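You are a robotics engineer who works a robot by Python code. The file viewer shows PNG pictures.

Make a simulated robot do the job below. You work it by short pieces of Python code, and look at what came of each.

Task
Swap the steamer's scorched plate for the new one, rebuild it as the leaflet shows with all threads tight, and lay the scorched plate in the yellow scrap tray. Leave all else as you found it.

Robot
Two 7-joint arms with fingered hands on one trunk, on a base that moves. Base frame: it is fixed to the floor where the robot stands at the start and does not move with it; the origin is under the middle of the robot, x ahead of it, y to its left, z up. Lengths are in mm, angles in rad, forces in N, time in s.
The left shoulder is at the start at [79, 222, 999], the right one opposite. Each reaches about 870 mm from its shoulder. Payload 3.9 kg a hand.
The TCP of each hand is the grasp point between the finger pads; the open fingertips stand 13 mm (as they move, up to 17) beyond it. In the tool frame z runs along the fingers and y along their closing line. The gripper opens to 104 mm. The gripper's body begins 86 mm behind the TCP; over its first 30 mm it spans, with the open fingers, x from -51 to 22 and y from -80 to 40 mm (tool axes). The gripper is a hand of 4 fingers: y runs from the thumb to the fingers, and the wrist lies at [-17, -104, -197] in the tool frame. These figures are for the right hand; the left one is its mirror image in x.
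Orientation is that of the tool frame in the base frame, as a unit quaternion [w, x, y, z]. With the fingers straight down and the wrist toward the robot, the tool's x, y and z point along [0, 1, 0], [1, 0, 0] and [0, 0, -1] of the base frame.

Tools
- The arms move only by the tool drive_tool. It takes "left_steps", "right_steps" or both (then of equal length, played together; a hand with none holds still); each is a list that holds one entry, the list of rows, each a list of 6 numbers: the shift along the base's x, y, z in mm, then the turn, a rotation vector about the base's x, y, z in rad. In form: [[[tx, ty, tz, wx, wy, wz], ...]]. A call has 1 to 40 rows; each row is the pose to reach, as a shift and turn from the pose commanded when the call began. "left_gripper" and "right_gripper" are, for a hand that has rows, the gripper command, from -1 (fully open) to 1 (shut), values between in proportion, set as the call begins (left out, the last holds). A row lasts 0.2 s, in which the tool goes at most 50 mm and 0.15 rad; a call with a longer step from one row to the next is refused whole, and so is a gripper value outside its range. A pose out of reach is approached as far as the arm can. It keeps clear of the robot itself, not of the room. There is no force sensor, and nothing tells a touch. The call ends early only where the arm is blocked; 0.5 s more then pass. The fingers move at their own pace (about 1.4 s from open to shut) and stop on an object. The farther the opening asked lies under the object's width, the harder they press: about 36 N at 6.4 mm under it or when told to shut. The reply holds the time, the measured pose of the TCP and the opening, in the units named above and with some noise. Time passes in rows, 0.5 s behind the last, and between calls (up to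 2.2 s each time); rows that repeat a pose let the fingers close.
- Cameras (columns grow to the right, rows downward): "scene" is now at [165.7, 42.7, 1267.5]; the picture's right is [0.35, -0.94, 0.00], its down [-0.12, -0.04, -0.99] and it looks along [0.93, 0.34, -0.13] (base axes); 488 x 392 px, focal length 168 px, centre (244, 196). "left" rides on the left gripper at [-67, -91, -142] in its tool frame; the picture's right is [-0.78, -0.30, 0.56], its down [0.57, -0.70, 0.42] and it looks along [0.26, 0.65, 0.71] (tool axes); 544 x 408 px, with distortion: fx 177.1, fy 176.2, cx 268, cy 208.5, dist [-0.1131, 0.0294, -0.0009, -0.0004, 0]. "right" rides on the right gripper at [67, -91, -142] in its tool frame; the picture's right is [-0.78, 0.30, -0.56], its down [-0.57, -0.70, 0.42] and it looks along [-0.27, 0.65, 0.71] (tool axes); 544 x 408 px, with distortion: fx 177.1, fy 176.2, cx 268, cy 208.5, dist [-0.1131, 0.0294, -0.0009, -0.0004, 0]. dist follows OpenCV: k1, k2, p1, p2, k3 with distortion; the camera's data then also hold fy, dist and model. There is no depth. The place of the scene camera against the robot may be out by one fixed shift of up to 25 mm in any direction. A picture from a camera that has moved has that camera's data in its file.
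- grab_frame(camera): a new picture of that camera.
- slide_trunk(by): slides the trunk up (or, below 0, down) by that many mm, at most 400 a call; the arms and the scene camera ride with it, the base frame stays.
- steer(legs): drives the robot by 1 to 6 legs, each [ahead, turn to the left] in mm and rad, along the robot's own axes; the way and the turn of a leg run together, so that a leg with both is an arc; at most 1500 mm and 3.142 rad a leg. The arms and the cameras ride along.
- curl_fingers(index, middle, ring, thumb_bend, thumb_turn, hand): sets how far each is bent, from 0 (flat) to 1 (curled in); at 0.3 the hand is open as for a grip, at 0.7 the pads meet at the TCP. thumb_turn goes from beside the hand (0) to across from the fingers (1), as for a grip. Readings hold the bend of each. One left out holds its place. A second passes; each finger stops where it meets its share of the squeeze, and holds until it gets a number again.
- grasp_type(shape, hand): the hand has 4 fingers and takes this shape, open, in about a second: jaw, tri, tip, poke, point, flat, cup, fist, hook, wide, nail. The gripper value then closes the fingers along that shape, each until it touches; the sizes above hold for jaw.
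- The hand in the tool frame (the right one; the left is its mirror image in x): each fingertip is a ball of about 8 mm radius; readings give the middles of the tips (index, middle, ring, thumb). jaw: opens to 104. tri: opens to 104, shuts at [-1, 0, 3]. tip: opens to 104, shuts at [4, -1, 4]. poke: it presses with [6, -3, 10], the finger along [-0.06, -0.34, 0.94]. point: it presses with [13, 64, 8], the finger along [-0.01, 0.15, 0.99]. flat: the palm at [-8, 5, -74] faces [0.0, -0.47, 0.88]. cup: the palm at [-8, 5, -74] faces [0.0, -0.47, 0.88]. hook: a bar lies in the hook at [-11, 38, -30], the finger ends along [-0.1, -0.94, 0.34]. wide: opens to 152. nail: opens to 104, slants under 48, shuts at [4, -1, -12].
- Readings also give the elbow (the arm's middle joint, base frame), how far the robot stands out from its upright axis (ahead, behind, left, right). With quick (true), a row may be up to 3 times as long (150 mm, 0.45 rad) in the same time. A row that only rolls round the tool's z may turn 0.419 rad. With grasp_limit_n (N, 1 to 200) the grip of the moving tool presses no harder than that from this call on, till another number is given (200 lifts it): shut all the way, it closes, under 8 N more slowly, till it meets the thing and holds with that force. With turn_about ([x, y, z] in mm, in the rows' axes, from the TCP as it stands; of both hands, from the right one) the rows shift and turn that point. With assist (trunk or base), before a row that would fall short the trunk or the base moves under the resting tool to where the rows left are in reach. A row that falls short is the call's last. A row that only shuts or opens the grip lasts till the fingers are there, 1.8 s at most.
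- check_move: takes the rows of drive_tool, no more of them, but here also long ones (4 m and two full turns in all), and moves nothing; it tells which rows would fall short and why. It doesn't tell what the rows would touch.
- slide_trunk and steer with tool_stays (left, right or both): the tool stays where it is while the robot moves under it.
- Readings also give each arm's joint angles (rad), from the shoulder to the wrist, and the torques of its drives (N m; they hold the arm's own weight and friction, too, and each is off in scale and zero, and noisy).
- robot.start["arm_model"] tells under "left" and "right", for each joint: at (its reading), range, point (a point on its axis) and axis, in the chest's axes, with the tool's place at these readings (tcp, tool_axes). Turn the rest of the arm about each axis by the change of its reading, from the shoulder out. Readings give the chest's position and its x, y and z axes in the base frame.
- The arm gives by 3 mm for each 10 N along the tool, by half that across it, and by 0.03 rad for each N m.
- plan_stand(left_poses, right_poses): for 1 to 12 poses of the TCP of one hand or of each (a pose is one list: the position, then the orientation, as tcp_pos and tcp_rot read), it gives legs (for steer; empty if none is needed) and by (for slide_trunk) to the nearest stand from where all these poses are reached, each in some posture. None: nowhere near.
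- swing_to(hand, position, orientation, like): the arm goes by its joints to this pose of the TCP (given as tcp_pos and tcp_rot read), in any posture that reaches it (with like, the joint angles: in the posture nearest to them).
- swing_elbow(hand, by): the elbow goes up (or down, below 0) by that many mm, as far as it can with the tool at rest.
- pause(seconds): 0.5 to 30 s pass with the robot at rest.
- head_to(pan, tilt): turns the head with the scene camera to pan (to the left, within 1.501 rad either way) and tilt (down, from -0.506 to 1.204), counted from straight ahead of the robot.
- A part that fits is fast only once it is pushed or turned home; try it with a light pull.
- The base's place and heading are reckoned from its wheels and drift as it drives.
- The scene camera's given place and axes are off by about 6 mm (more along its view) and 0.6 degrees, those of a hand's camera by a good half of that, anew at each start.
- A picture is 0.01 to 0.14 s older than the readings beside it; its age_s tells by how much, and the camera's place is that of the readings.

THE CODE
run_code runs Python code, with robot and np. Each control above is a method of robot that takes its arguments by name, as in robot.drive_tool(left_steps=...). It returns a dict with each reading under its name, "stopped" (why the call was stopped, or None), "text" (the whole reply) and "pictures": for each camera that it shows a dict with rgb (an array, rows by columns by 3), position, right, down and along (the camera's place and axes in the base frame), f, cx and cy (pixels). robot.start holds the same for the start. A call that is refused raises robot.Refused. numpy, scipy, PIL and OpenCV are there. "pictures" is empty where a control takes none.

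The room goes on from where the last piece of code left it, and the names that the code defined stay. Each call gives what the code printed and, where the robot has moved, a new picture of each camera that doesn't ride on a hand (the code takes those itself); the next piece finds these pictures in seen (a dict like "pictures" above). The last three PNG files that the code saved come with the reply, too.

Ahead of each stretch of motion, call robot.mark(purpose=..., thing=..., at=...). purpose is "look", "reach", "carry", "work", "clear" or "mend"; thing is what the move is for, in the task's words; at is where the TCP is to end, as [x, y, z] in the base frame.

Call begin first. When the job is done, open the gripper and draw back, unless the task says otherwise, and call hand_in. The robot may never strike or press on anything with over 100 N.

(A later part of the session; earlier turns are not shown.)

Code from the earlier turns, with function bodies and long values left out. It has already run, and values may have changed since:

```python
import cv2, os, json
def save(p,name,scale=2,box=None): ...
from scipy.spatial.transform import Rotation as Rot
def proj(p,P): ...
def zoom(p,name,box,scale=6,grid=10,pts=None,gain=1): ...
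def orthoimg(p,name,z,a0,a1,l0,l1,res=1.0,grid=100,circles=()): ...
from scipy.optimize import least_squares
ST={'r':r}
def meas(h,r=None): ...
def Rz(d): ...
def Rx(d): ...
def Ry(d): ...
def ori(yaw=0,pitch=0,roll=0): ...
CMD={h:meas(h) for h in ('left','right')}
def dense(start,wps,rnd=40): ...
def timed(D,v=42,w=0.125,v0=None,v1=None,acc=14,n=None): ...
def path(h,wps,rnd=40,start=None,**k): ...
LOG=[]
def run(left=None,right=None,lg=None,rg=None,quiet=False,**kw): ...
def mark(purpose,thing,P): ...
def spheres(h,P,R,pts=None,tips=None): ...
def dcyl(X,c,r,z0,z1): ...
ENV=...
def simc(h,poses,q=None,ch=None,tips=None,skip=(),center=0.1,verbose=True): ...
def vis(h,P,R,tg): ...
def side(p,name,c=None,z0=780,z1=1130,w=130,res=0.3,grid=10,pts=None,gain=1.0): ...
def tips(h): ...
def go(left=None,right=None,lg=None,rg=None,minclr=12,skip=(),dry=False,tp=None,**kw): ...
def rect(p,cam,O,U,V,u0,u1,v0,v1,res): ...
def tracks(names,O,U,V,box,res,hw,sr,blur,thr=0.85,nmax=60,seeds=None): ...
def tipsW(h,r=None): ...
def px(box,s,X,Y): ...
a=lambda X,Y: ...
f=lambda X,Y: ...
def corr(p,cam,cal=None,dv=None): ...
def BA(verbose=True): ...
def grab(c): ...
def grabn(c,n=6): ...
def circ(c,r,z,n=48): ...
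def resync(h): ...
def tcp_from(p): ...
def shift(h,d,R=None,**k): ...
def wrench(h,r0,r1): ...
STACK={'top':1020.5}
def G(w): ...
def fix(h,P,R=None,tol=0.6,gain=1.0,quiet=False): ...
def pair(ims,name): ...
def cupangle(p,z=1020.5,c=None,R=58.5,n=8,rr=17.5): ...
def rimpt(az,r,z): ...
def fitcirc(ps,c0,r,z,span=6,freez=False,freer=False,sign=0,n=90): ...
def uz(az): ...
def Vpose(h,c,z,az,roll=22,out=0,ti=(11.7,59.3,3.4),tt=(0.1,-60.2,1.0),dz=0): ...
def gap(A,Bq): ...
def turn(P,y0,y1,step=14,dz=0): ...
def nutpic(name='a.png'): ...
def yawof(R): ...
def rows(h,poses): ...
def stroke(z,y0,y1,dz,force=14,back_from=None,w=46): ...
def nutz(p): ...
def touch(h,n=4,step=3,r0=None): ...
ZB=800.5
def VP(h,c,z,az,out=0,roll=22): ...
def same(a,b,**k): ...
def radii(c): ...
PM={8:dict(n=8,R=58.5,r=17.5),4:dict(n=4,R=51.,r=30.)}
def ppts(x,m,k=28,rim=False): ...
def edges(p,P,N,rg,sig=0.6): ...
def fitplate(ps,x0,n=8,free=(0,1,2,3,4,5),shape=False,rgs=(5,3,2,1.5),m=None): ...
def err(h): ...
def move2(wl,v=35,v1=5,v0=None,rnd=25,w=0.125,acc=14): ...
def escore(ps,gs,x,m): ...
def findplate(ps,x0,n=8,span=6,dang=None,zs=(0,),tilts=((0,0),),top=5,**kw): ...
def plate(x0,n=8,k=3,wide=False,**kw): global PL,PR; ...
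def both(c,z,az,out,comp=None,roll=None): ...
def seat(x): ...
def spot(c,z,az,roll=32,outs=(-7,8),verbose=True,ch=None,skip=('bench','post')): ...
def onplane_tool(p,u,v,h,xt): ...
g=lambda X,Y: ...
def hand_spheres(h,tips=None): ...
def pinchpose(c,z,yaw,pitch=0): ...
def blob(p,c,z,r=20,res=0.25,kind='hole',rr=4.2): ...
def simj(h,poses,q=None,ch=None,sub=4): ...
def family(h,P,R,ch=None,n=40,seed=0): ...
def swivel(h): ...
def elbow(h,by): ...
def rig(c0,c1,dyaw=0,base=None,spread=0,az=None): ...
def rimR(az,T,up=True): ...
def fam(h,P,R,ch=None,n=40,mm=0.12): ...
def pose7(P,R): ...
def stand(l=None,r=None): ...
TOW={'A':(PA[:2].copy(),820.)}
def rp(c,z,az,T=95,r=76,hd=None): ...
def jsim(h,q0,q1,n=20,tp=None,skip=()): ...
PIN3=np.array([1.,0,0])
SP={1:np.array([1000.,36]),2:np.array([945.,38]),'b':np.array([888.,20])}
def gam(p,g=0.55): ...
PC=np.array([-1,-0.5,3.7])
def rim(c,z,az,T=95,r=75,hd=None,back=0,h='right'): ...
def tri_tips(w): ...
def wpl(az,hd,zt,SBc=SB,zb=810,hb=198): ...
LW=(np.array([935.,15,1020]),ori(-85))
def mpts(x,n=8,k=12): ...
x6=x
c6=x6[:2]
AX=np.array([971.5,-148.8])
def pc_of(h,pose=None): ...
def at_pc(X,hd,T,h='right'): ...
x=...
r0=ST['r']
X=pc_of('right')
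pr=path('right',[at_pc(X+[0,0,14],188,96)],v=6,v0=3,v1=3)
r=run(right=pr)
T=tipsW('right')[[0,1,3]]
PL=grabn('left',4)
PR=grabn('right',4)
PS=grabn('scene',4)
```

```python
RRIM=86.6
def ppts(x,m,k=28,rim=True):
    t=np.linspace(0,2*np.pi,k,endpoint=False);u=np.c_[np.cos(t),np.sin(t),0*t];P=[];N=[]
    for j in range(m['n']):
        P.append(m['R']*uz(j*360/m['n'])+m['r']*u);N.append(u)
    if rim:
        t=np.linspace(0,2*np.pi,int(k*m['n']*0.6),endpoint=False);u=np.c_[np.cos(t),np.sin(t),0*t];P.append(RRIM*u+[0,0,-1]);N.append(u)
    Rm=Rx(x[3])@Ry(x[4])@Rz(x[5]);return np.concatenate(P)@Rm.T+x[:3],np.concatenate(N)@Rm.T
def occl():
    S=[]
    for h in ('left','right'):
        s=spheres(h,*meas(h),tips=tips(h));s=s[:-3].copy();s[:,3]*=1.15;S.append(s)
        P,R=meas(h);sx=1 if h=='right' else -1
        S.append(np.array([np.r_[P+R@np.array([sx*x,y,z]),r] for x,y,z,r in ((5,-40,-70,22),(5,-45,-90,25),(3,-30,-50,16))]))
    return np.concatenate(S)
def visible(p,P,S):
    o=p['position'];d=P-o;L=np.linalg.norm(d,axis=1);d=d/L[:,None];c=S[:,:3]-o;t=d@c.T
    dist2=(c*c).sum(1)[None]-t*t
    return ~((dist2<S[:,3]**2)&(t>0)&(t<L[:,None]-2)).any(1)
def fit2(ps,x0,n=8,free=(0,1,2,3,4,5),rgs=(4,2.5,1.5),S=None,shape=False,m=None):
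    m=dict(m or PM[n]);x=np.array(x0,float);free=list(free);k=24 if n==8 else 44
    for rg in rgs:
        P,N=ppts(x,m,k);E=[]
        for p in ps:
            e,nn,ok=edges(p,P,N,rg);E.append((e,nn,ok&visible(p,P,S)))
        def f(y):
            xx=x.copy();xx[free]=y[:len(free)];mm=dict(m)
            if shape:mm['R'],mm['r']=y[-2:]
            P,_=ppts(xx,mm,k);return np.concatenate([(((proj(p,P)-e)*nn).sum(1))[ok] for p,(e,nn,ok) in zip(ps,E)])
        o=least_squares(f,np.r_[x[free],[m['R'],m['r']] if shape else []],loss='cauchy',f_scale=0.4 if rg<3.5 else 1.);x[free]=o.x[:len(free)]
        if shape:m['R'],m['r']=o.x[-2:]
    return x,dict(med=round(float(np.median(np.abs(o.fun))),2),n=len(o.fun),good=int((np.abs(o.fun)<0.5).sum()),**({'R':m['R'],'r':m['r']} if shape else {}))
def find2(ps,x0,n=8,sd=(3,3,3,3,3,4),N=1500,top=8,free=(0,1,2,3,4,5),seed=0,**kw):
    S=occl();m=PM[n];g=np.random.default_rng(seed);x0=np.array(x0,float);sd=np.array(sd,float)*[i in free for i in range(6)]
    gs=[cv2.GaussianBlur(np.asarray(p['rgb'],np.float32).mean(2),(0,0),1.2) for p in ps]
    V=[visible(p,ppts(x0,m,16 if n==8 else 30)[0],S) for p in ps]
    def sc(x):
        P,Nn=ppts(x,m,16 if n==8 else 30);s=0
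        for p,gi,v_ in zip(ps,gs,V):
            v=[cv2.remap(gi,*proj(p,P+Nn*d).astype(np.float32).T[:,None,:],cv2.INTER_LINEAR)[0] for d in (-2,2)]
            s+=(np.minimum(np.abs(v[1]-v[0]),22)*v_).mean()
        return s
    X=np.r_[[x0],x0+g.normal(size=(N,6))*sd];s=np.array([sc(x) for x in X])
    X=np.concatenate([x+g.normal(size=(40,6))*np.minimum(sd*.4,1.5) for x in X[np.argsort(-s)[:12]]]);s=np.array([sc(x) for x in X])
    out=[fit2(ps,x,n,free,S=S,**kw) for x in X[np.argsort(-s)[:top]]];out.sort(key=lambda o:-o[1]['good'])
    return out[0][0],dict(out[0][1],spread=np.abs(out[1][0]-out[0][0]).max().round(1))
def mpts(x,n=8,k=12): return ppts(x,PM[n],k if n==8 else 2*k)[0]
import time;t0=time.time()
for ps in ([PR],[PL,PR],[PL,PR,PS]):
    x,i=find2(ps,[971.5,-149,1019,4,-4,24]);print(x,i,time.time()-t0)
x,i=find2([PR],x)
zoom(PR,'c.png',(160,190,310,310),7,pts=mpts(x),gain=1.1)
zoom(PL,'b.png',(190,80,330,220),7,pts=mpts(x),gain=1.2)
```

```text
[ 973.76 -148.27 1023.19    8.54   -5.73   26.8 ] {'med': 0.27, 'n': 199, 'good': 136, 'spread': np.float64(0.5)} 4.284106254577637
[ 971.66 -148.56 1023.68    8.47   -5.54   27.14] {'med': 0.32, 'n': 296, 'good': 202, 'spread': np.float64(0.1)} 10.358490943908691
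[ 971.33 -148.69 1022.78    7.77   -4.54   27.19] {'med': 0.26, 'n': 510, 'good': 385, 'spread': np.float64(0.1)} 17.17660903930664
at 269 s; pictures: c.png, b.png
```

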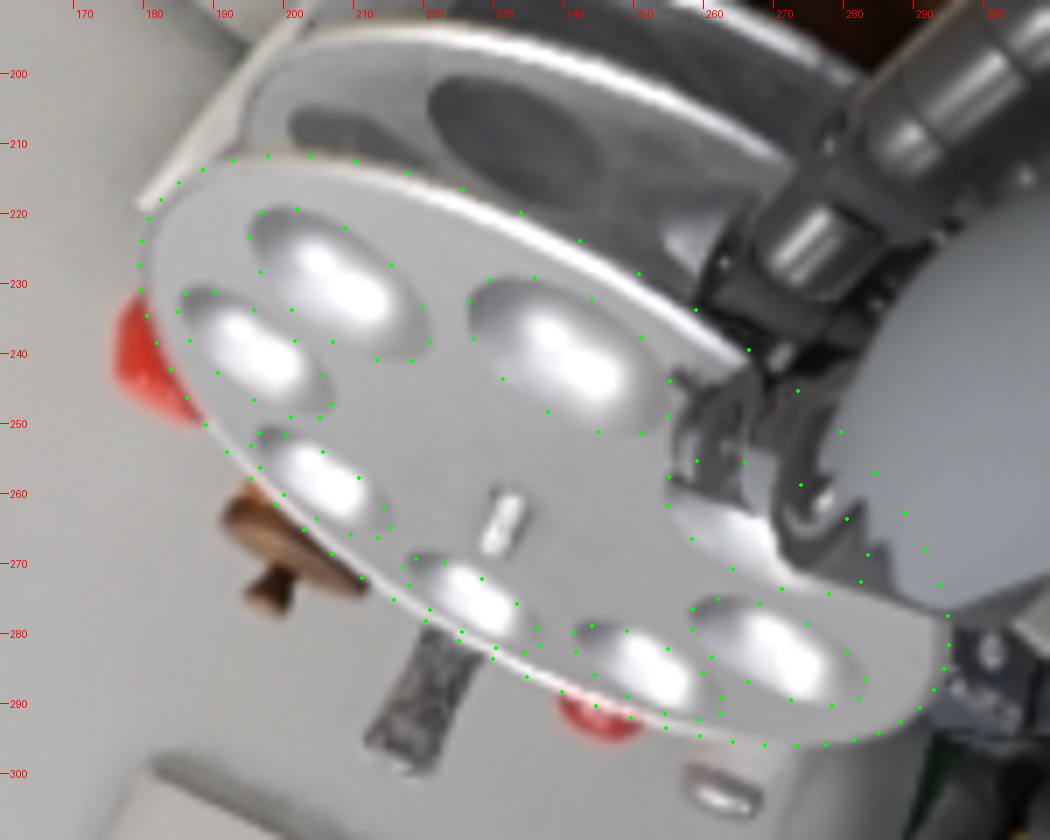

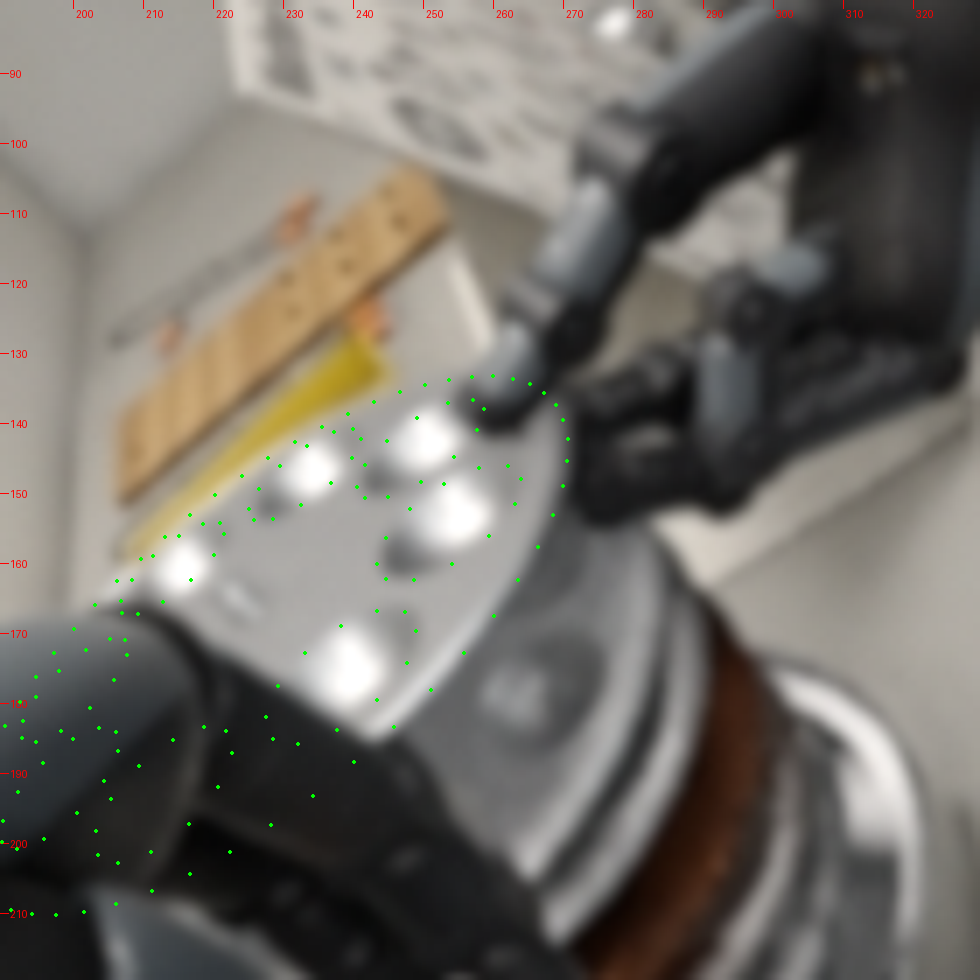

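```python
HELD={}
def RP_(x): return Rx(x[3])@Ry(x[4])@Rz(x[5])
def hold(h,x):
    P,R=meas(h);HELD[h]=(R.T@(np.array(x[:3])-P),R.T@RP_(x))
def hp(c,z,ang,rx=0,ry=0,h='right',e=0):
    "hand pose that puts the held plate at this pose"
    p,Rr=HELD[h];R=RP_([0,0,0,rx,ry,ang])@Rr.T;return np.r_[c[:2],z]-R@p-e,R
def heldx(h='right',pose=None):
    P,R=pose or meas(h);p,Rr=HELD[h];e=Rot.from_matrix(R@Rr).as_euler('XYZ',degrees=True);return np.r_[P+R@p,e]
def plateclr(ps,h='right',n=8,skip=()):
    best={}
    for k_,pose in enumerate(ps):
        x=heldx(h,pose);d=10 if n==8 else 16
        X=np.r_[circ((0,0),87,-1,36),circ((0,0),60,-d,24),circ((0,0),30,-d if n==4 else -2,12),[[0,0,-2]]]@RP_(x).T+x[:3]
        for k,f in ENV.items():
            if k in skip: continue
            v=float(f(X).min())
            if k not in best or v<best[k][0]:best[k]=(round(v),k_)
    print('plate',{k:v for k,v in best.items() if v[0]<60});return min(v[0] for v in best.values())
x=np.array([971.8,-148.5,1023.3,8.4,-5.4,27]);hold('right',x);print(heldx());e=err('right')
STACK['top']=979;ENV['post']=lambda X:np.minimum(dcyl(X,AX,4,ZB,1033),dcyl(X,AX,9,ZB,STACK['top']+20))
SB=np.array([768.,-190])
wp=[hp(x,1030,27,e=e)+(3,),hp(x,1056,27,e=e)+(10,),hp((880,-160),1052,30)+(40,),hp((782,-180),1000,33)+(40,),hp(SB,835,33)]
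pr=path('right',wp,v=32,v0=4,v1=7,acc=7,w=0.08)
plateclr(pr);mark('carry','plate 6',pr[-1][0])
go(right=pr,minclr=3)
print(tips('right')[[0,1,3]].ravel())
PL=grabn('left',3);PR=grabn('right',4);PS=grabn('scene',4);xh=heldx();x,i=find2([PR,PS],xh,N=400,top=4,sd=(2,2,2,2,2,2));print(xh,x,i)
save(PR,'c.png',2);save(PL,'b.png',2)
```

```text
[ 971.8 -148.5 1023.3    8.4   -5.4   27. ]
plate {'bench': (24, 17), 'leaflet': (39, 17), 'pot': (15, 16), 'stack': (21, 11), 'post': (-2, 0)}
sim right 18 err 0.0 margin 0.27 q [ 0.66  0.27 -1.86  1.71 -0.36 -1.51 -1.36] elbow [ 559. -557. 1029.] {'bench': (23, 0, 17), 'stack': (14, 1, 0), 'post': (58, 0, 0)}
right t 273.2 P [ 695.14 -210.    831.5 ] dP [ 3.23 -2.81 -1.92] dR [ 0.12  0.26 -0.26] open 0.0 q [ 0.92  0.22 -2.05  1.74 -0.14 -1.55 -1.12] tq [10.29 -1.34  5.98  6.09 -1.45 -0.6  -0.08]
[  7.2   6.5   4.3 -10.9   4.9   3.3   0.7  -5.5   2.1]
[ 771.31 -193.16  832.76    0.12    0.26   32.74] [ 768.46 -195.86  833.46   -0.4     0.25   32.77] {'med': 0.33, 'n': 464, 'good': 313, 'spread': np.float64(0.1)}
at 273 s; pictures: scene, c.png, b.png
```

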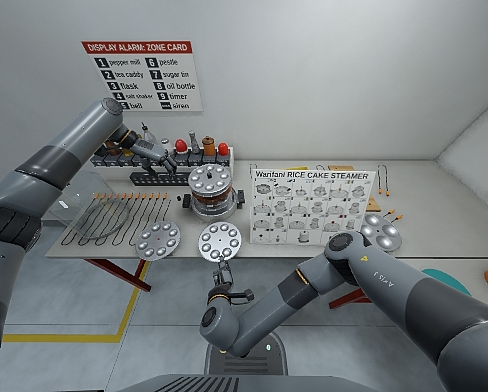

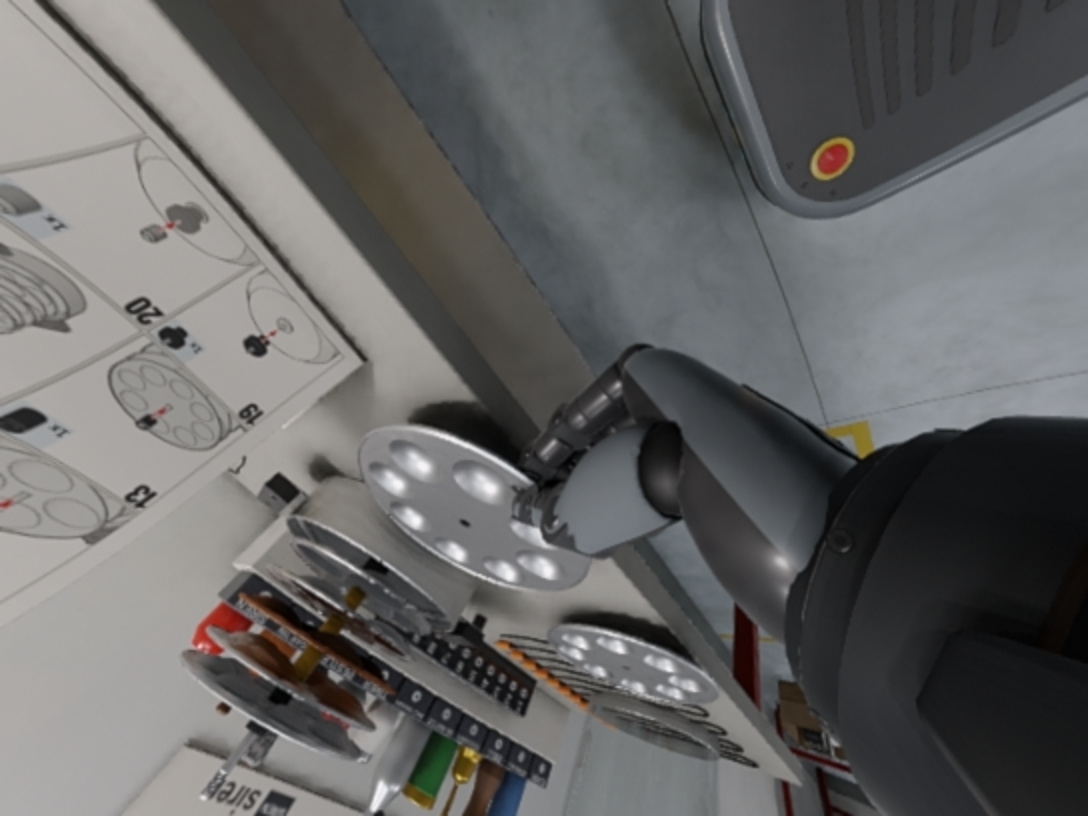

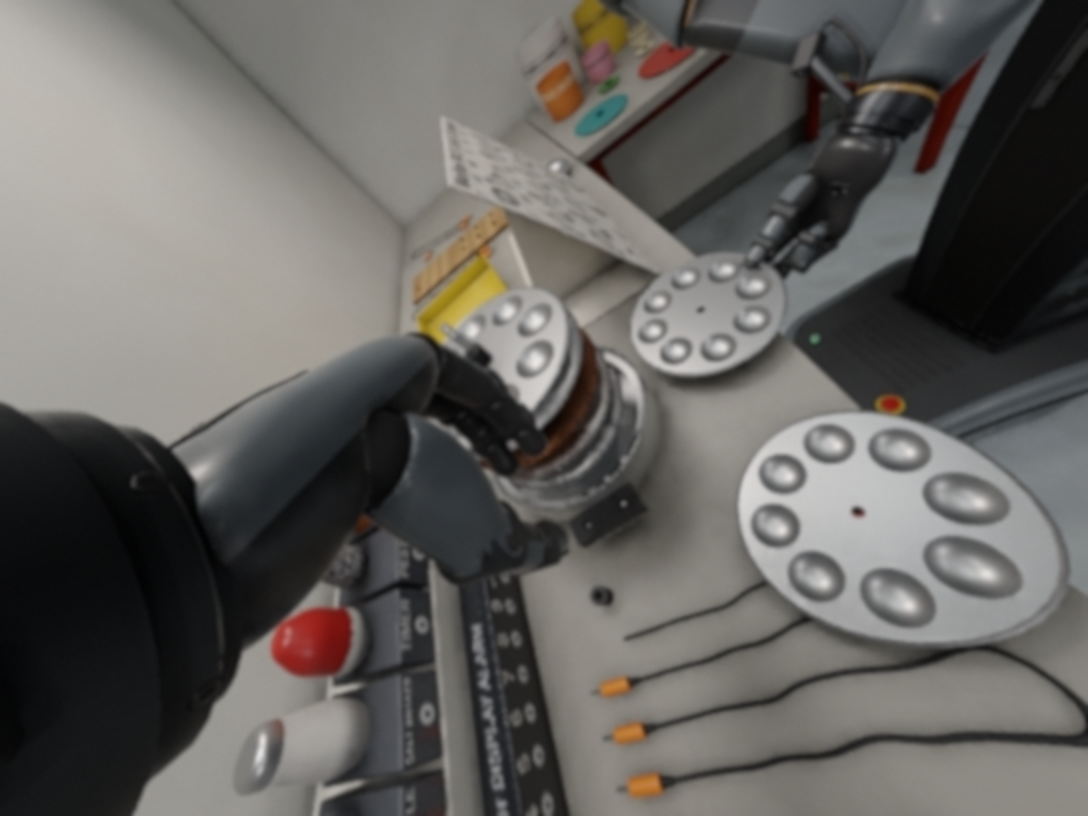

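```python
ims=[orthoimg(p,None,z,660,820,-330,-60,res=0.55,grid=20) for p,z in ((PR,802.5),(PS,801.5))]
pair(ims,'a.png');print(tipsW('right'))
print(find2([PR],xh,N=300,top=4,sd=(2,2,2,2,2,2)),find2([PL],xh,N=300,top=4,sd=(2,2,2,2,2,2)),find2([PS],xh,N=300,top=4,sd=(2,2,2,2,2,2)))
```

```text
[[ 701.2  -216.62  825.84]
 [ 695.59 -199.32  825.22]
 [ 625.55 -197.28  834.68]
 [ 697.3  -209.45  836.99]]
(array([ 775.  , -195.01,  830.92,   -0.1 ,   -0.61,   31.98]), {'med': 0.28, 'n': 197, 'good': 136, 'spread': np.float64(0.2)}) (array([ 767.11, -200.66,  826.3 ,   -2.35,    1.16,   32.69]), {'med': 0.25, 'n': 259, 'good': 212, 'spread': np.float64(0.6)}) (array([ 777.5 , -192.18,  814.54,   -1.88,   -0.98,   32.21]), {'med': 0.16, 'n': 273, 'good': 271, 'spread': np.float64(0.3)})
at 273 s; pictures: a.png
```

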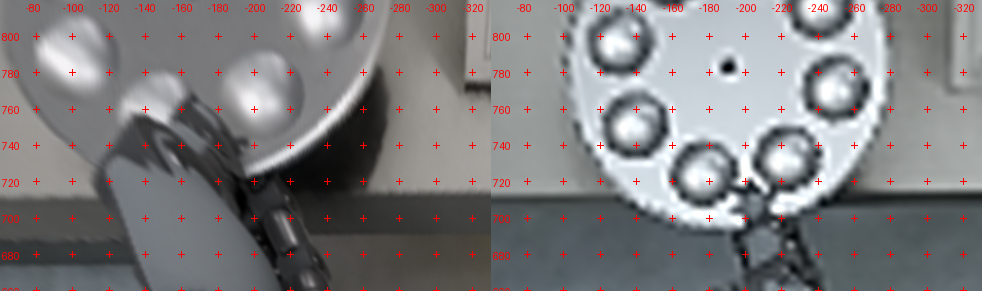

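```python
r0=ST['r'];r=run(right=shift('right',(-2.5,0,-21),v=7,v0=5,v1=2,acc=3));print(wrench('right',r0,r),heldx(),tips('right')[[0,1,3]].ravel())
mark('clear','plate 6',CMD['right'][0]+30*uz(194))
r=run(rg=G(14));print(tips('right')[[0,1,3]].ravel())
PL=grabn('left',3);PR=grabn('right',4);PS=grabn('scene',4);xh=heldx();x,i=find2([PL,PR],xh,N=400,top=4,sd=(2,2,2,2,2,2));print(xh,x,i)
zoom(PR,'c.png',(160,170,330,320),6,pts=mpts(x),gain=1.1)
```

```text
right t 274.5 P [ 693.2  -207.02  810.5 ] dP [ 3.79  0.17 -1.92] dR [ 0.05  0.21 -0.19] open 0.0 q [ 0.89  0.19 -2.07  1.67 -0.15 -1.52 -1.1 ] tq [ 9.88 -1.65  5.54  5.72 -1.41 -0.64 -0.08]
(array([-0.5, -0.3, -0.1]), array([-0.41, -0.31, -0.44, -0.37,  0.04, -0.04,  0.  ])) [ 769.35 -190.08  811.81    0.05    0.21   32.81] [  7.2   6.5   4.3 -11.1   4.1   3.4   0.7  -5.5   2.1]
right t 276.1 P [ 693.21 -207.25  810.9 ] dP [ 3.8  -0.06 -1.52] dR [0.16 0.1  0.04] open 15.7 q [ 0.89  0.19 -2.07  1.67 -0.15 -1.52 -1.1 ] tq [ 9.14 -2.19  5.12  5.41 -1.2  -0.52 -0.03]
[  7.8  14.5   3.9 -10.5  14.8   3.7  -0.5 -14.6   2.5]
[ 769.29 -190.01  812.39    0.16    0.1    33.04] [ 767.9  -193.54  812.21    0.69   -0.43   32.37] {'med': 0.32, 'n': 425, 'good': 295, 'spread': np.float64(0.1)}
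at 276 s; pictures: scene, c.png
```

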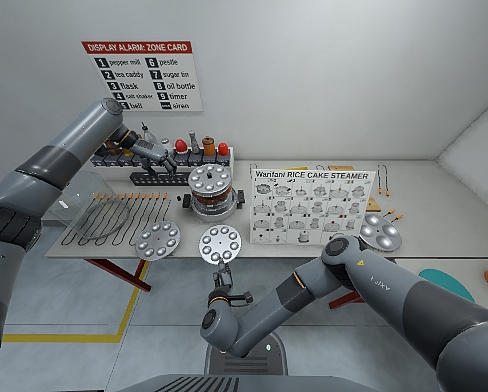

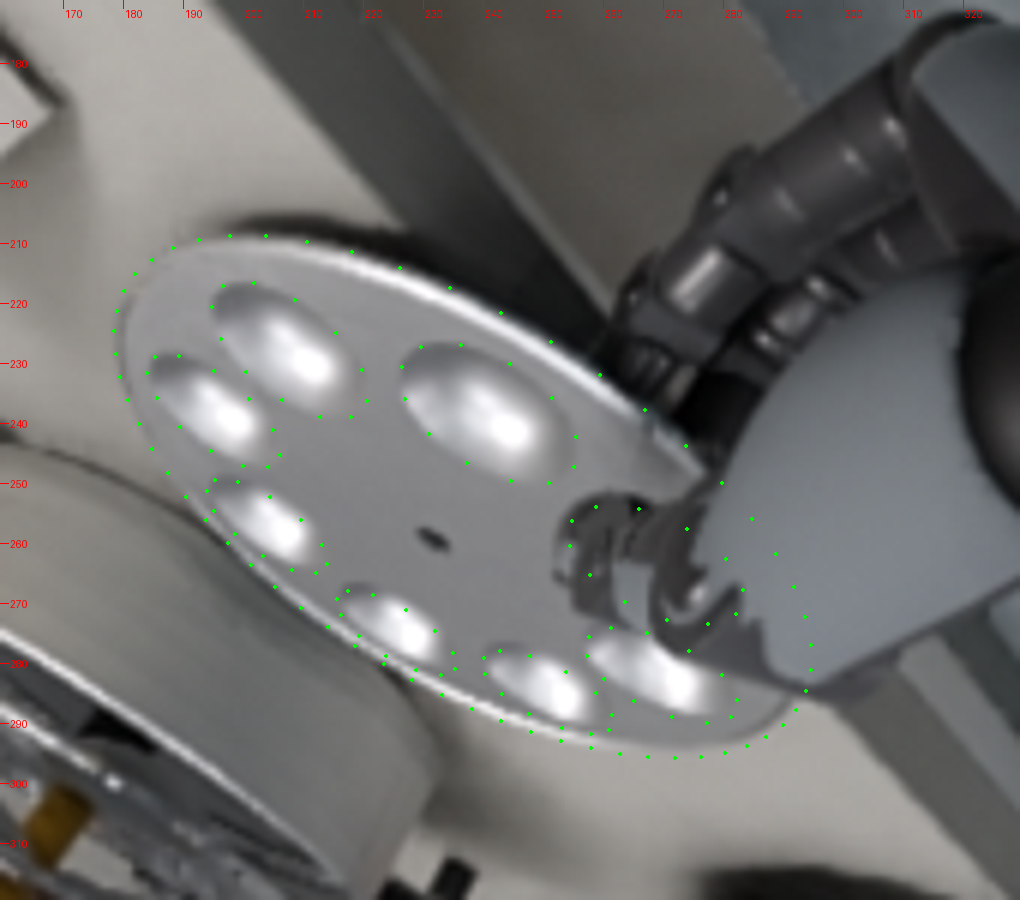

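```python
REL={6:dict(cmd=CMD['right'],meas=meas('right'),held=HELD['right'],x=x.copy())}
TOW['B']=(np.array([768.5,-192]),812.)
ENV['pileB']=lambda X:dcyl(X,TOW['B'][0],87,ZB,TOW['B'][1])
cL=np.array([971.8,-148.2]);P,R=CMD['right']
Dr=dense(CMD['right'],[(P+42*uz(194),R,10),(P+42*uz(194)+[0,0,70],R,50),rim(AX,985,205,72,hd=205,back=48)],40)
Dl=dense(CMD['left'],[(np.r_[cL+[-4,50],1062],ori(-88),30),(np.r_[cL,1056]-ori(-90)@PIN3,ori(-90),15),(np.r_[cL,994]-ori(-90)@PIN3,ori(-90))],40)
pl,pr=same(Dl,Dr,v=36,v0=7,v1=5)
print([float(gap(spheres('left',*a,tips=tri_tips(40)),spheres('right',*b,tips=tri_tips(12)))) for a,b in zip(pl,pr)])
mark('reach','black spacer',pl[-1][0])
go(left=pl,right=pr,lg=G(38),rg=G(11),tp={'left':tri_tips(38),'right':tri_tips(14)},minclr=-4,grasp_limit_n=10)
PL=grabn('left',4);PR=grabn('right',4)
x5,i=find2([PR],[AX[0],AX[1],977.7,0,0,6],free=(0,1,2,5),sd=(2,2,2,0,0,10),N=600,top=4);print(x5,i)
print(find2([PL],x5,free=(0,1,2,5),sd=(2,2,2,0,0,2),N=300,top=3))
print(tipsW('left')[[0,1,3]])
zoom(gam(PL,.7),'b.png',(230,200,320,290),9,pts=np.r_[circ(cL,8.5,996,20),circ(cL,8.5,976,20),circ(cL,3.85,1031,10)])
zoom(PR,'c.png',(135,170,315,335),6,pts=mpts(x5),gain=1.1)
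```

```text
[353.0, 370.0, 353.0, 326.0, 292.0, 255.0, 214.0, 168.0, 125.0, 98.0, 84.0]
sim left 11 err 0.0 margin 0.47 q [ 1.1   0.72 -0.8   1.1   1.76 -1.39 -1.11] elbow [ 646.   44. 1196.] {'stack': (3, 0, 10), 'post': (11, 0, 9)}
sim right 11 err 0.0 margin 0.42 q [ 0.96  0.5  -1.3   1.94  0.47 -1.34 -1.94] elbow [ 635. -595. 1123.] {'bench': (22, 0, 0), 'stack': (31, 18, 10), 'pileB': (-3, 0, 0)}
left t 279.5 P [ 971.17 -147.15  993.1 ] dP [ 0.37  1.05 -0.9 ] dR [0.27 0.18 0.32] open 36.6 q [ 1.05  0.68 -0.7   1.11  1.67 -1.44 -1.1 ] tq [20.45  6.73  8.92  5.01 -0.06  0.05  0.11]
right t 279.5 P [ 857.81 -203.85  985.  ] dP [ 0.69 -0.61 -0.67] dR [-0.18  0.1  -0.17] open 10.9 q [ 1.19  0.57 -1.49  1.96  0.59 -1.22 -1.75] tq [14.94  1.49  8.39  3.3  -1.43  0.17 -0.02]
[ 970.51 -149.64  980.19    0.      0.      7.29] {'med': 0.26, 'n': 207, 'good': 169, 'spread': np.float64(0.1)}
(array([ 972.74, -148.67,  978.12,    0.  ,    0.  ,    7.24]), {'med': 0.31, 'n': 172, 'good': 125, 'spread': np.float64(0.1)})
[[ 962.11 -174.58  989.3 ]
 [ 982.81 -173.76  989.34]
 [ 970.5  -119.44  990.03]]
at 280 s; pictures: scene, b.png, c.png
```

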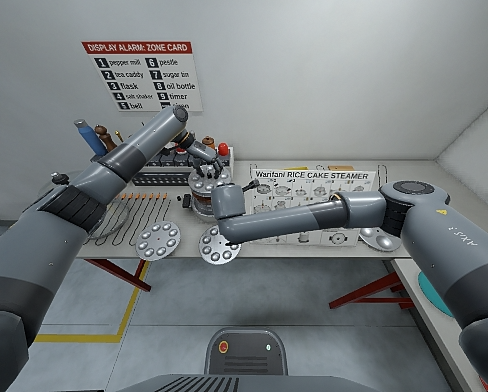

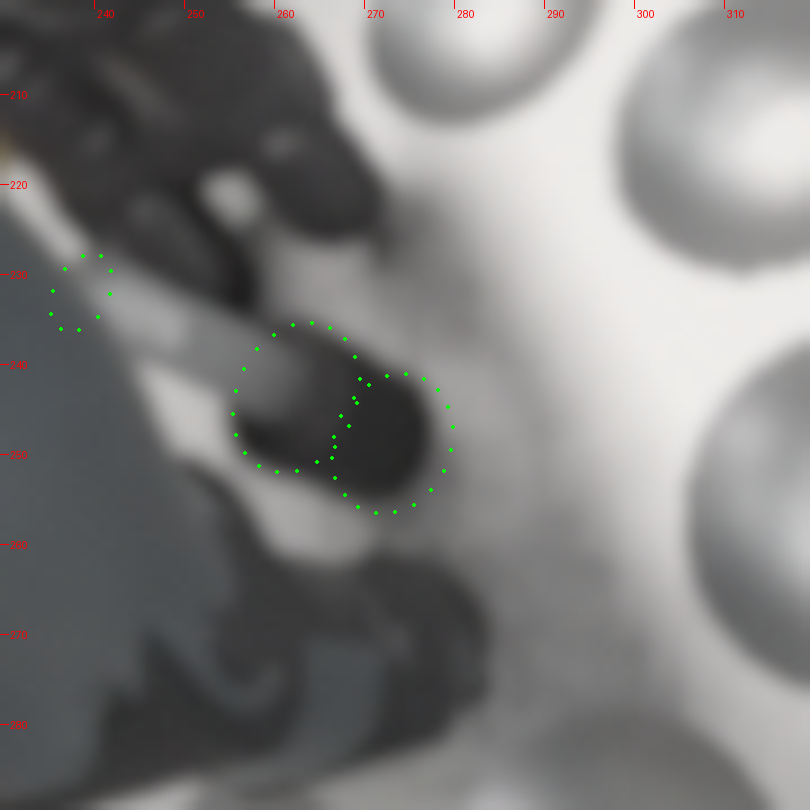

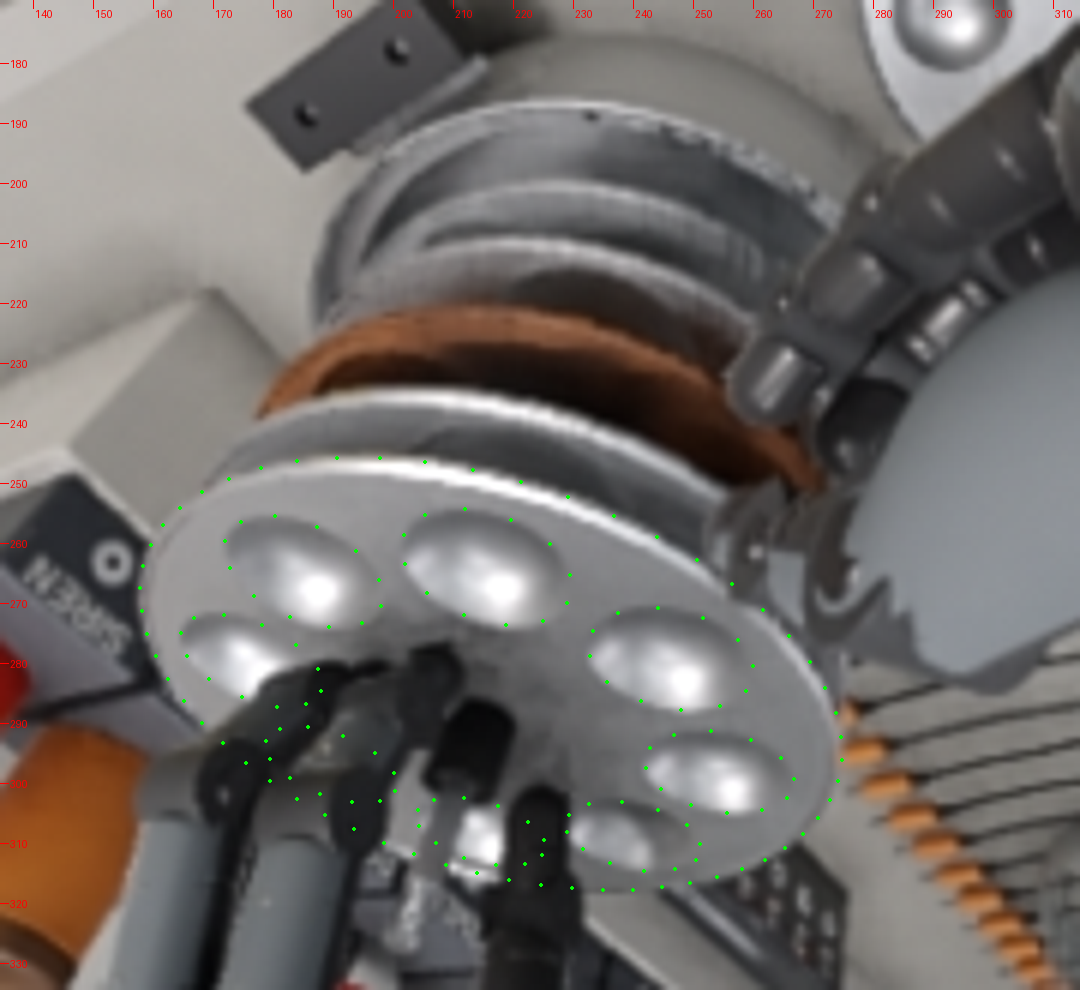

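```python
P,R=CMD['left'];P=P+[0.3,-1,2]
r=run(left=[(P,R)]*4,lg=1,grasp_limit_n=10);print(tips('left')[[0,1,3]].ravel())
assert r['left_opening']<12
zpick=meas('left')[0][2];dzs=zpick-977.3;print(dzs)
SP[2]=np.array([945.,38]);Rp=ori(-55);n0=[(P+[0,0,z],R) for z in (4,10,19,30,44,58)]
pl=n0+path('left',[(P+[0,0,80],R,12),(np.r_[SP[2]+[-3,-15],1060],Rp,60),(np.r_[SP[2],830]-Rp@PIN3,Rp,5),(np.r_[SP[2],801.3+dzs]-Rp@PIN3,Rp)],start=n0[-1],v0=14,v1=2.5,acc=9)
mark('carry','black spacer',pl[-1][0])
go(left=pl,minclr=0,skip=('post',),dry=True)
```

```text
left t 280.8 P [ 971.32 -148.98  998.5 ] dP [0.22 0.22 2.5 ] dR [0.27 0.18 0.32] open 7.9 q [ 1.06  0.67 -0.69  1.1   1.67 -1.44 -1.1 ] tq [20.29  6.75  8.71  4.53 -0.32  0.15  0.03]
[  8.3  10.5   5.  -11.5  11.    4.4  -0.  -18.    2.9]
21.199999999999932
sim left 20 err 0.0 margin 0.53 q [ 0.64  0.83 -0.6   1.07  1.58 -1.01 -1.01] elbow [ 560.  104. 1117.] {'bench': (9, 0, 19), 'pot': (11, 3, 19), 'dome': (60, 31, 19), 'stack': (8, 0, 0), 'pileA': (59, 19, 19), 'sp': (23, 7, 19)}
dry ok
at 281 s; pictures: scene
```

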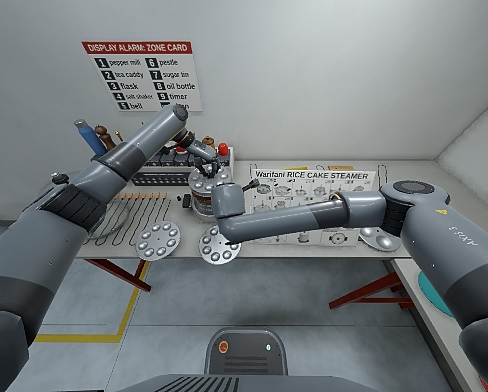

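```python
PR=grabn('right',6);PL=grabn('left',4)
side(gam(PR,.6),'c.png',c=AX,z0=960,z1=1050,w=45,res=0.1,pts=tipsW('left')[[0,1,3]])
zoom(gam(PL,.6),'b.png',(230,200,310,280),9,pts=np.r_[circ(cL,8.5,997,20),circ(cL,8.5,977,20)])
print(ST['r']['chest position'],LOG[-2]['chest position'])
```

```text
[403.4, -146.3, 1257.8] [403.5, -146.0, 1257.8]
at 281 s; pictures: c.png, b.png
```

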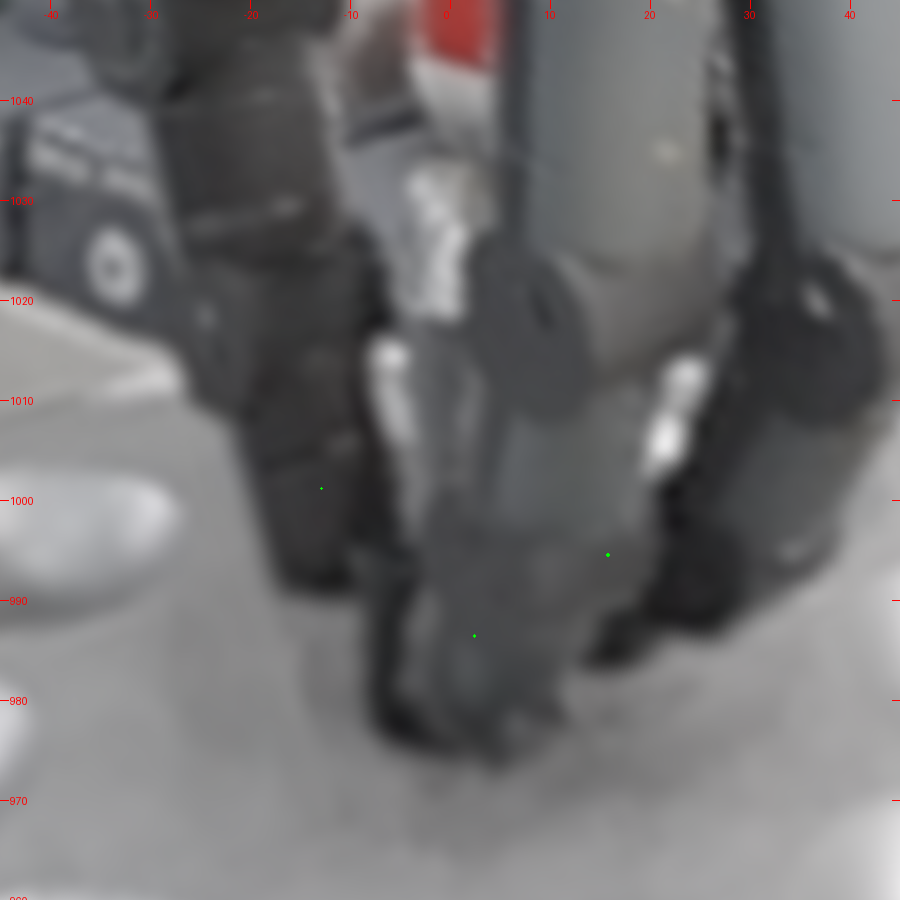

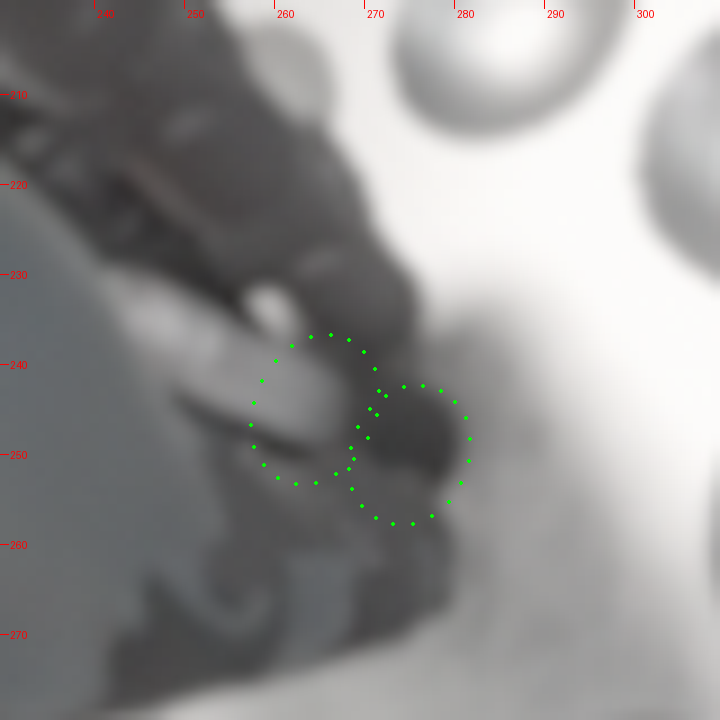

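```python
P=CMD['left'][0]+[0,0,-3.2];R=CMD['left'][1]
r=run(left=[(P,R)]*2,lg=G(17),grasp_limit_n=10);print(tips('left')[[0,1,3]].ravel())
r=run(left=[(P,R)]*3,lg=1,grasp_limit_n=10);print(tips('left')[[0,1,3]].ravel())
zpick=meas('left')[0][2];dzs=zpick-977.3;print(dzs)
assert r['left_opening']<12 and dzs<19
n0=[(P+[0,0,z],R) for z in (3,9,18,30,44,58)]
pl=n0+path('left',[(P+[0,0,82],R,12),(np.r_[SP[2]+[-3,-15],1060],Rp,60),(np.r_[SP[2],830]-Rp@PIN3,Rp,5),(np.r_[SP[2],801.6+dzs]-Rp@PIN3,Rp)],start=n0[-1],v0=14,v1=2.5,acc=9)
mark('carry','black spacer',pl[-1][0])
go(left=pl,minclr=0,skip=('post',));print(tips('left')[[0,1,3]].ravel())
PL=grabn('left',4);zoom(gam(PL,.6),'b.png',(230,200,310,280),9,pts=np.r_[circ(SP[2],8.5,821.5,20),circ(SP[2],8.5,801.5,20)])
```

```text
left t 281.7 P [ 972.29 -147.33  993.8 ] dP [1.19 1.87 1.  ] dR [0.27 0.18 0.32] open 16.3 q [ 1.05  0.67 -0.7   1.1   1.66 -1.44 -1.1 ] tq [20.47  6.    8.78  5.06 -0.11  0.08  0.08]
[  8.3  16.9   3.5 -10.2  17.    4.2   0.4 -16.2   2.2]
left t 283.0 P [ 972.29 -147.33  993.9 ] dP [1.19 1.87 1.1 ] dR [0.27 0.18 0.32] open 8.3 q [ 1.05  0.67 -0.7   1.1   1.66 -1.44 -1.1 ] tq [20.45  6.32  8.82  4.95 -0.1   0.12  0.06]
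[  7.4  13.1   3.8 -11.4   8.9   4.7  -1.5 -14.    2.9]
16.59999999999991
sim left 20 err 0.0 margin 0.53 q [ 0.64  0.82 -0.6   1.06  1.58 -1.01 -1.02] elbow [ 561.  103. 1116.] {'bench': (5, 6, 19), 'pot': (9, 3, 19), 'dome': (60, 31, 18), 'stack': (4, 6, 0), 'pileA': (61, 19, 19), 'sp': (19, 14, 19)}
left t 287.5 P [944.88  37.08 817.2 ] dP [ 0.69 -0.34 -1.  ] dR [-0.13  0.22 -0.3 ] open 7.5 q [ 0.66  0.84 -0.64  1.05  1.62 -1.   -1.03] tq [16.55 10.08  8.45  5.15 -0.35  0.14  0.1 ]
[  8.3  12.6   4.9 -11.4   8.9   4.7  -0.2 -14.4   2.5]
at 287 s; pictures: scene, b.png
```

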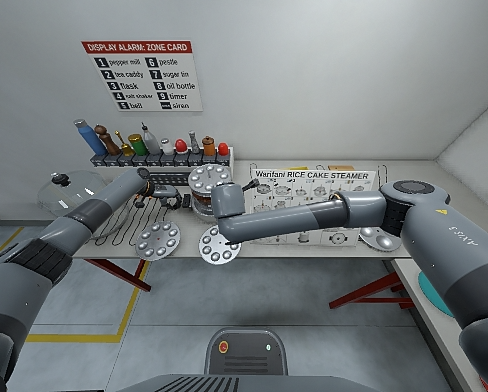

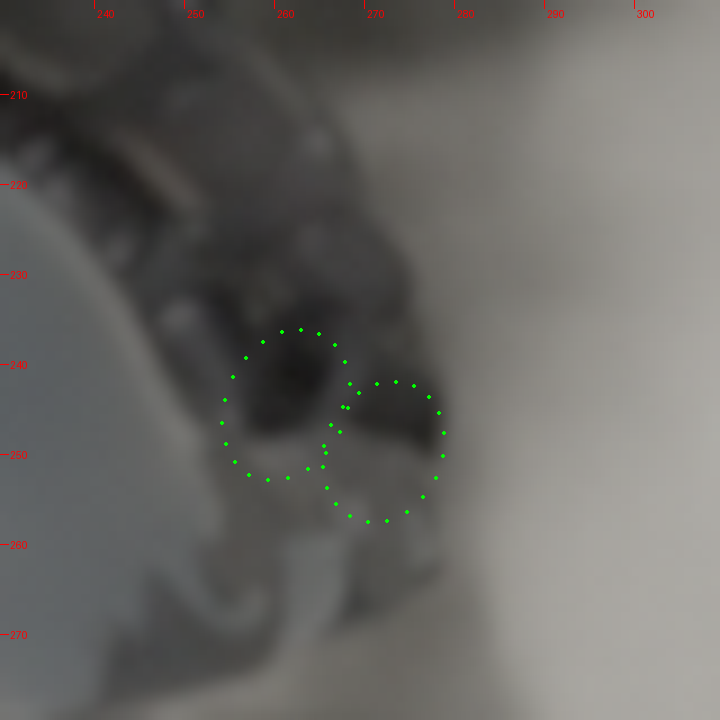

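```python
mark('clear','black spacer',LW[0]);r=run(lg=G(36),quiet=True)
PL=grabn('left',4);zoom(gam(PL,.6),'b.png',(230,200,310,280),9,pts=np.r_[circ(SP[2],8.5,821.5,20),circ(SP[2],8.5,801.5,20)])
RIM=dict(R=85.,t=1.8,z=-1.)
def ppts(x,m,k=28,rim=True,cam=None):
    t=np.linspace(0,2*np.pi,k,endpoint=False);u=np.c_[np.cos(t),np.sin(t),0*t];P=[];N=[]
    for j in range(m['n']):
        P.append(m['R']*uz(j*360/m['n'])+m['r']*u);N.append(u)
    Rm=Rx(x[3])@Ry(x[4])@Rz(x[5]);P=np.concatenate(P)@Rm.T+x[:3];N=np.concatenate(N)@Rm.T
    if rim:
        t=np.linspace(0,2*np.pi,int(k*m['n']*0.6),endpoint=False);u=np.c_[np.cos(t),np.sin(t),0*t]@Rm.T
        C=m.get('Rr',RIM['R'])*u+RIM['z']*Rm[:,2]+x[:3];n=u
        if cam is not None:
            n=np.cross(np.cross(Rm[:,2],u),C-cam);n/=np.linalg.norm(n,axis=1)[:,None];n*=np.sign((n*u).sum(1))[:,None]
        P=np.r_[P,C+RIM['t']*n];N=np.r_[N,u]
    return P,N
def fit2(ps,x0,n=8,free=(0,1,2,3,4,5),rgs=(4,2.5,1.5),S=None,shape=(),m=None):
    m=dict(m or PM[n]);m.setdefault('Rr',RIM['R']);x=np.array(x0,float);free=list(free);k=24 if n==8 else 44;S=occl() if S is None else S
    for rg in rgs:
        E=[]
        for p in ps:
            P,N=ppts(x,m,k,cam=p['position']);e,nn,ok=edges(p,P,N,rg);E.append((e,nn,ok&visible(p,P,S)))
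        def f(y):
            xx=x.copy();xx[free]=y[:len(free)];mm=dict(m);mm.update(zip(shape,y[len(free):]))
            return np.concatenate([(((proj(p,ppts(xx,mm,k,cam=p['position'])[0])-e)*nn).sum(1))[ok] for p,(e,nn,ok) in zip(ps,E)])
        o=least_squares(f,np.r_[x[free],[m[s] for s in shape]],loss='cauchy',f_scale=0.4 if rg<3.5 else 1.);x[free]=o.x[:len(free)];m.update(zip(shape,o.x[len(free):]))
    return x,dict(med=round(float(np.median(np.abs(o.fun))),2),n=len(o.fun),good=int((np.abs(o.fun)<0.5).sum()),**{s:round(float(m[s]),2) for s in shape})
PR=grabn('right',8)
for t in (1.0,1.5,2,2.5):
    RIM['t']=t;print(t,fit2([PR],x5-[0,0,1.5,0,0,0],free=(0,1,2,5),shape=('Rr','r')),fit2([PR],x5-[0,0,1.5,0,0,0],shape=('Rr','r')))
```

```text
1.0 (array([ 967.53, -151.43,  983.5 ,    0.  ,    0.  ,    6.65]), {'med': 0.37, 'n': 244, 'good': 155, 'Rr': 83.63, 'r': 16.69}) (array([ 966.36, -152.67,  984.62,    0.33,   -0.32,    6.44]), {'med': 0.36, 'n': 249, 'good': 160, 'Rr': 82.65, 'r': 15.99})
1.5 (array([ 967.91, -151.03,  983.1 ,    0.  ,    0.  ,    6.68]), {'med': 0.31, 'n': 238, 'good': 167, 'Rr': 83.12, 'r': 16.84}) (array([ 968.05, -150.95,  983.15,    0.27,   -0.1 ,    6.38]), {'med': 0.32, 'n': 244, 'good': 165, 'Rr': 83.05, 'r': 16.71})
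2 (array([ 968.37, -150.63,  982.68,    0.  ,    0.  ,    6.58]), {'med': 0.32, 'n': 245, 'good': 176, 'Rr': 82.7, 'r': 16.95}) (array([ 969.2 , -149.78,  981.97,    0.05,   -0.04,    6.66]), {'med': 0.29, 'n': 248, 'good': 184, 'Rr': 83.14, 'r': 17.22})
2.5 (array([ 968.78, -150.14,  982.25,    0.  ,    0.  ,    6.64]), {'med': 0.3, 'n': 242, 'good': 185, 'Rr': 82.33, 'r': 17.17}) (array([ 967.46, -151.53,  983.45,   -0.  ,    0.14,    6.83]), {'med': 0.31, 'n': 246, 'good': 178, 'Rr': 81.63, 'r': 16.63})
at 289 s; pictures: scene, b.png
```

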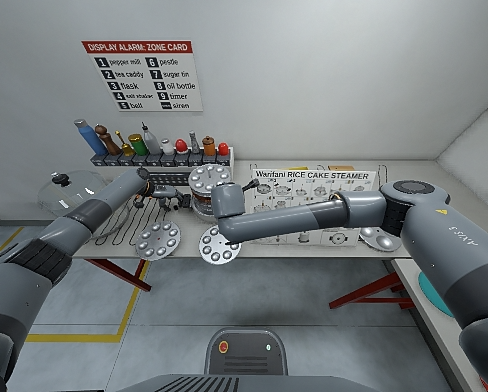

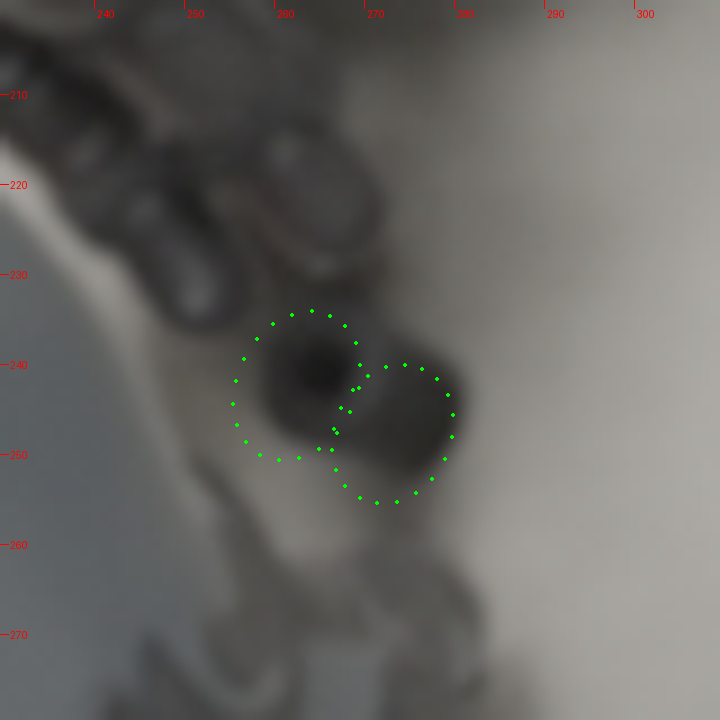

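```python
RIM['t']=1.8;print(fit2([PR],[971.7,-148.9,978.5,0,0,6.8],free=(0,1,2,5)))
PARKED={1,2};SP[2]=np.array([943.5,35.5]);az5=209.3;hd5=208;e=err('right')
P,R=rim(AX,980.3,az5,70,hd=hd5,back=17)
Dr=dense(CMD['right'],[(P-e,R)]);Dl=dense(CMD['left'],[(CMD['left'][0]+[0,0,50],None,25),(np.array([938.,28,960]),ori(-72),40),LW])
pl,pr=same(Dl,Dr,v0=8,v1=10);pr=timed(Dr,v=8,v0=5,v1=3);
mark('reach','plate 5',pr[-1][0])
go(left=pl,right=pr,tp={'right':tri_tips(12),'left':tips('left')},minclr=-2);T=tipsW('right')[[0,1,3]];print(tips('right')[[0,1,3]].ravel(),T,np.linalg.norm(T[:,:2]-AX,axis=1))
PL=grabn('left',4);PR=grabn('right',4);x,i=fit2([PR],[971.7,-148.9,978.5,0,0,6.8],8,free=(0,1,2,5));print(x,i);print(fit2([PL,PR],x,8,free=(0,1,2,5)))
zoom(PR,'c.png',(135,170,315,335),6,pts=np.r_[mpts(x),T],gain=1.1)
```

```text
(array([ 972.55, -146.98,  979.23,    0.  ,    0.  ,    6.88]), {'med': 0.25, 'n': 251, 'good': 193})
sim left 8 err 0.0 margin 0.48 q [ 0.92  1.   -0.59  1.2   1.82 -1.53 -1.21] elbow [ 590.  122. 1200.] {'bench': (19, 6, 0), 'pot': (6, 2, 0), 'dome': (60, 31, 0), 'stack': (48, 5, 2), 'pileA': (58, 19, 0), 'sp': (10, 0, 0)}
sim right 4 err 0.0 margin 0.57 q [ 1.28  0.57 -1.52  1.87  0.71 -1.11 -1.84] elbow [ 671. -589. 1208.] {'stack': (5, 0, 3)}
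left t 291.2 P [ 934.55   16.74 1021.1 ] dP [-0.45  1.74  1.1 ] dR [ 0.11 -0.02  0.02] open 36.6 q [ 0.9   0.99 -0.56  1.2   1.8  -1.55 -1.21] tq [18.57  9.29  9.27  3.52 -0.07 -0.04  0.05]
right t 291.2 P [ 886.95 -197.41  981.1 ] dP [ 1.13 -1.57 -0.96] dR [ 0.07 -0.21 -0.33] open 10.9 q [ 1.22  0.56 -1.47  1.85  0.69 -1.14 -1.87] tq [15.31  1.88  8.47  2.95 -1.31  0.24 -0.03]
[  8.4  12.9   4.2 -10.8  13.3   4.1  -0.4 -14.4   3.2] [[ 890.48 -205.05  967.55]
 [ 881.37 -188.16  967.19]
 [ 893.74 -193.39  993.57]] [98.63 98.35 89.64]
[ 971.76 -146.46  980.2     0.      0.      6.89] {'med': 0.28, 'n': 233, 'good': 175}
(array([ 971.92, -146.23,  979.95,    0.  ,    0.  ,    6.86]), {'med': 0.32, 'n': 352, 'good': 235})
at 291 s; pictures: scene, c.png
```

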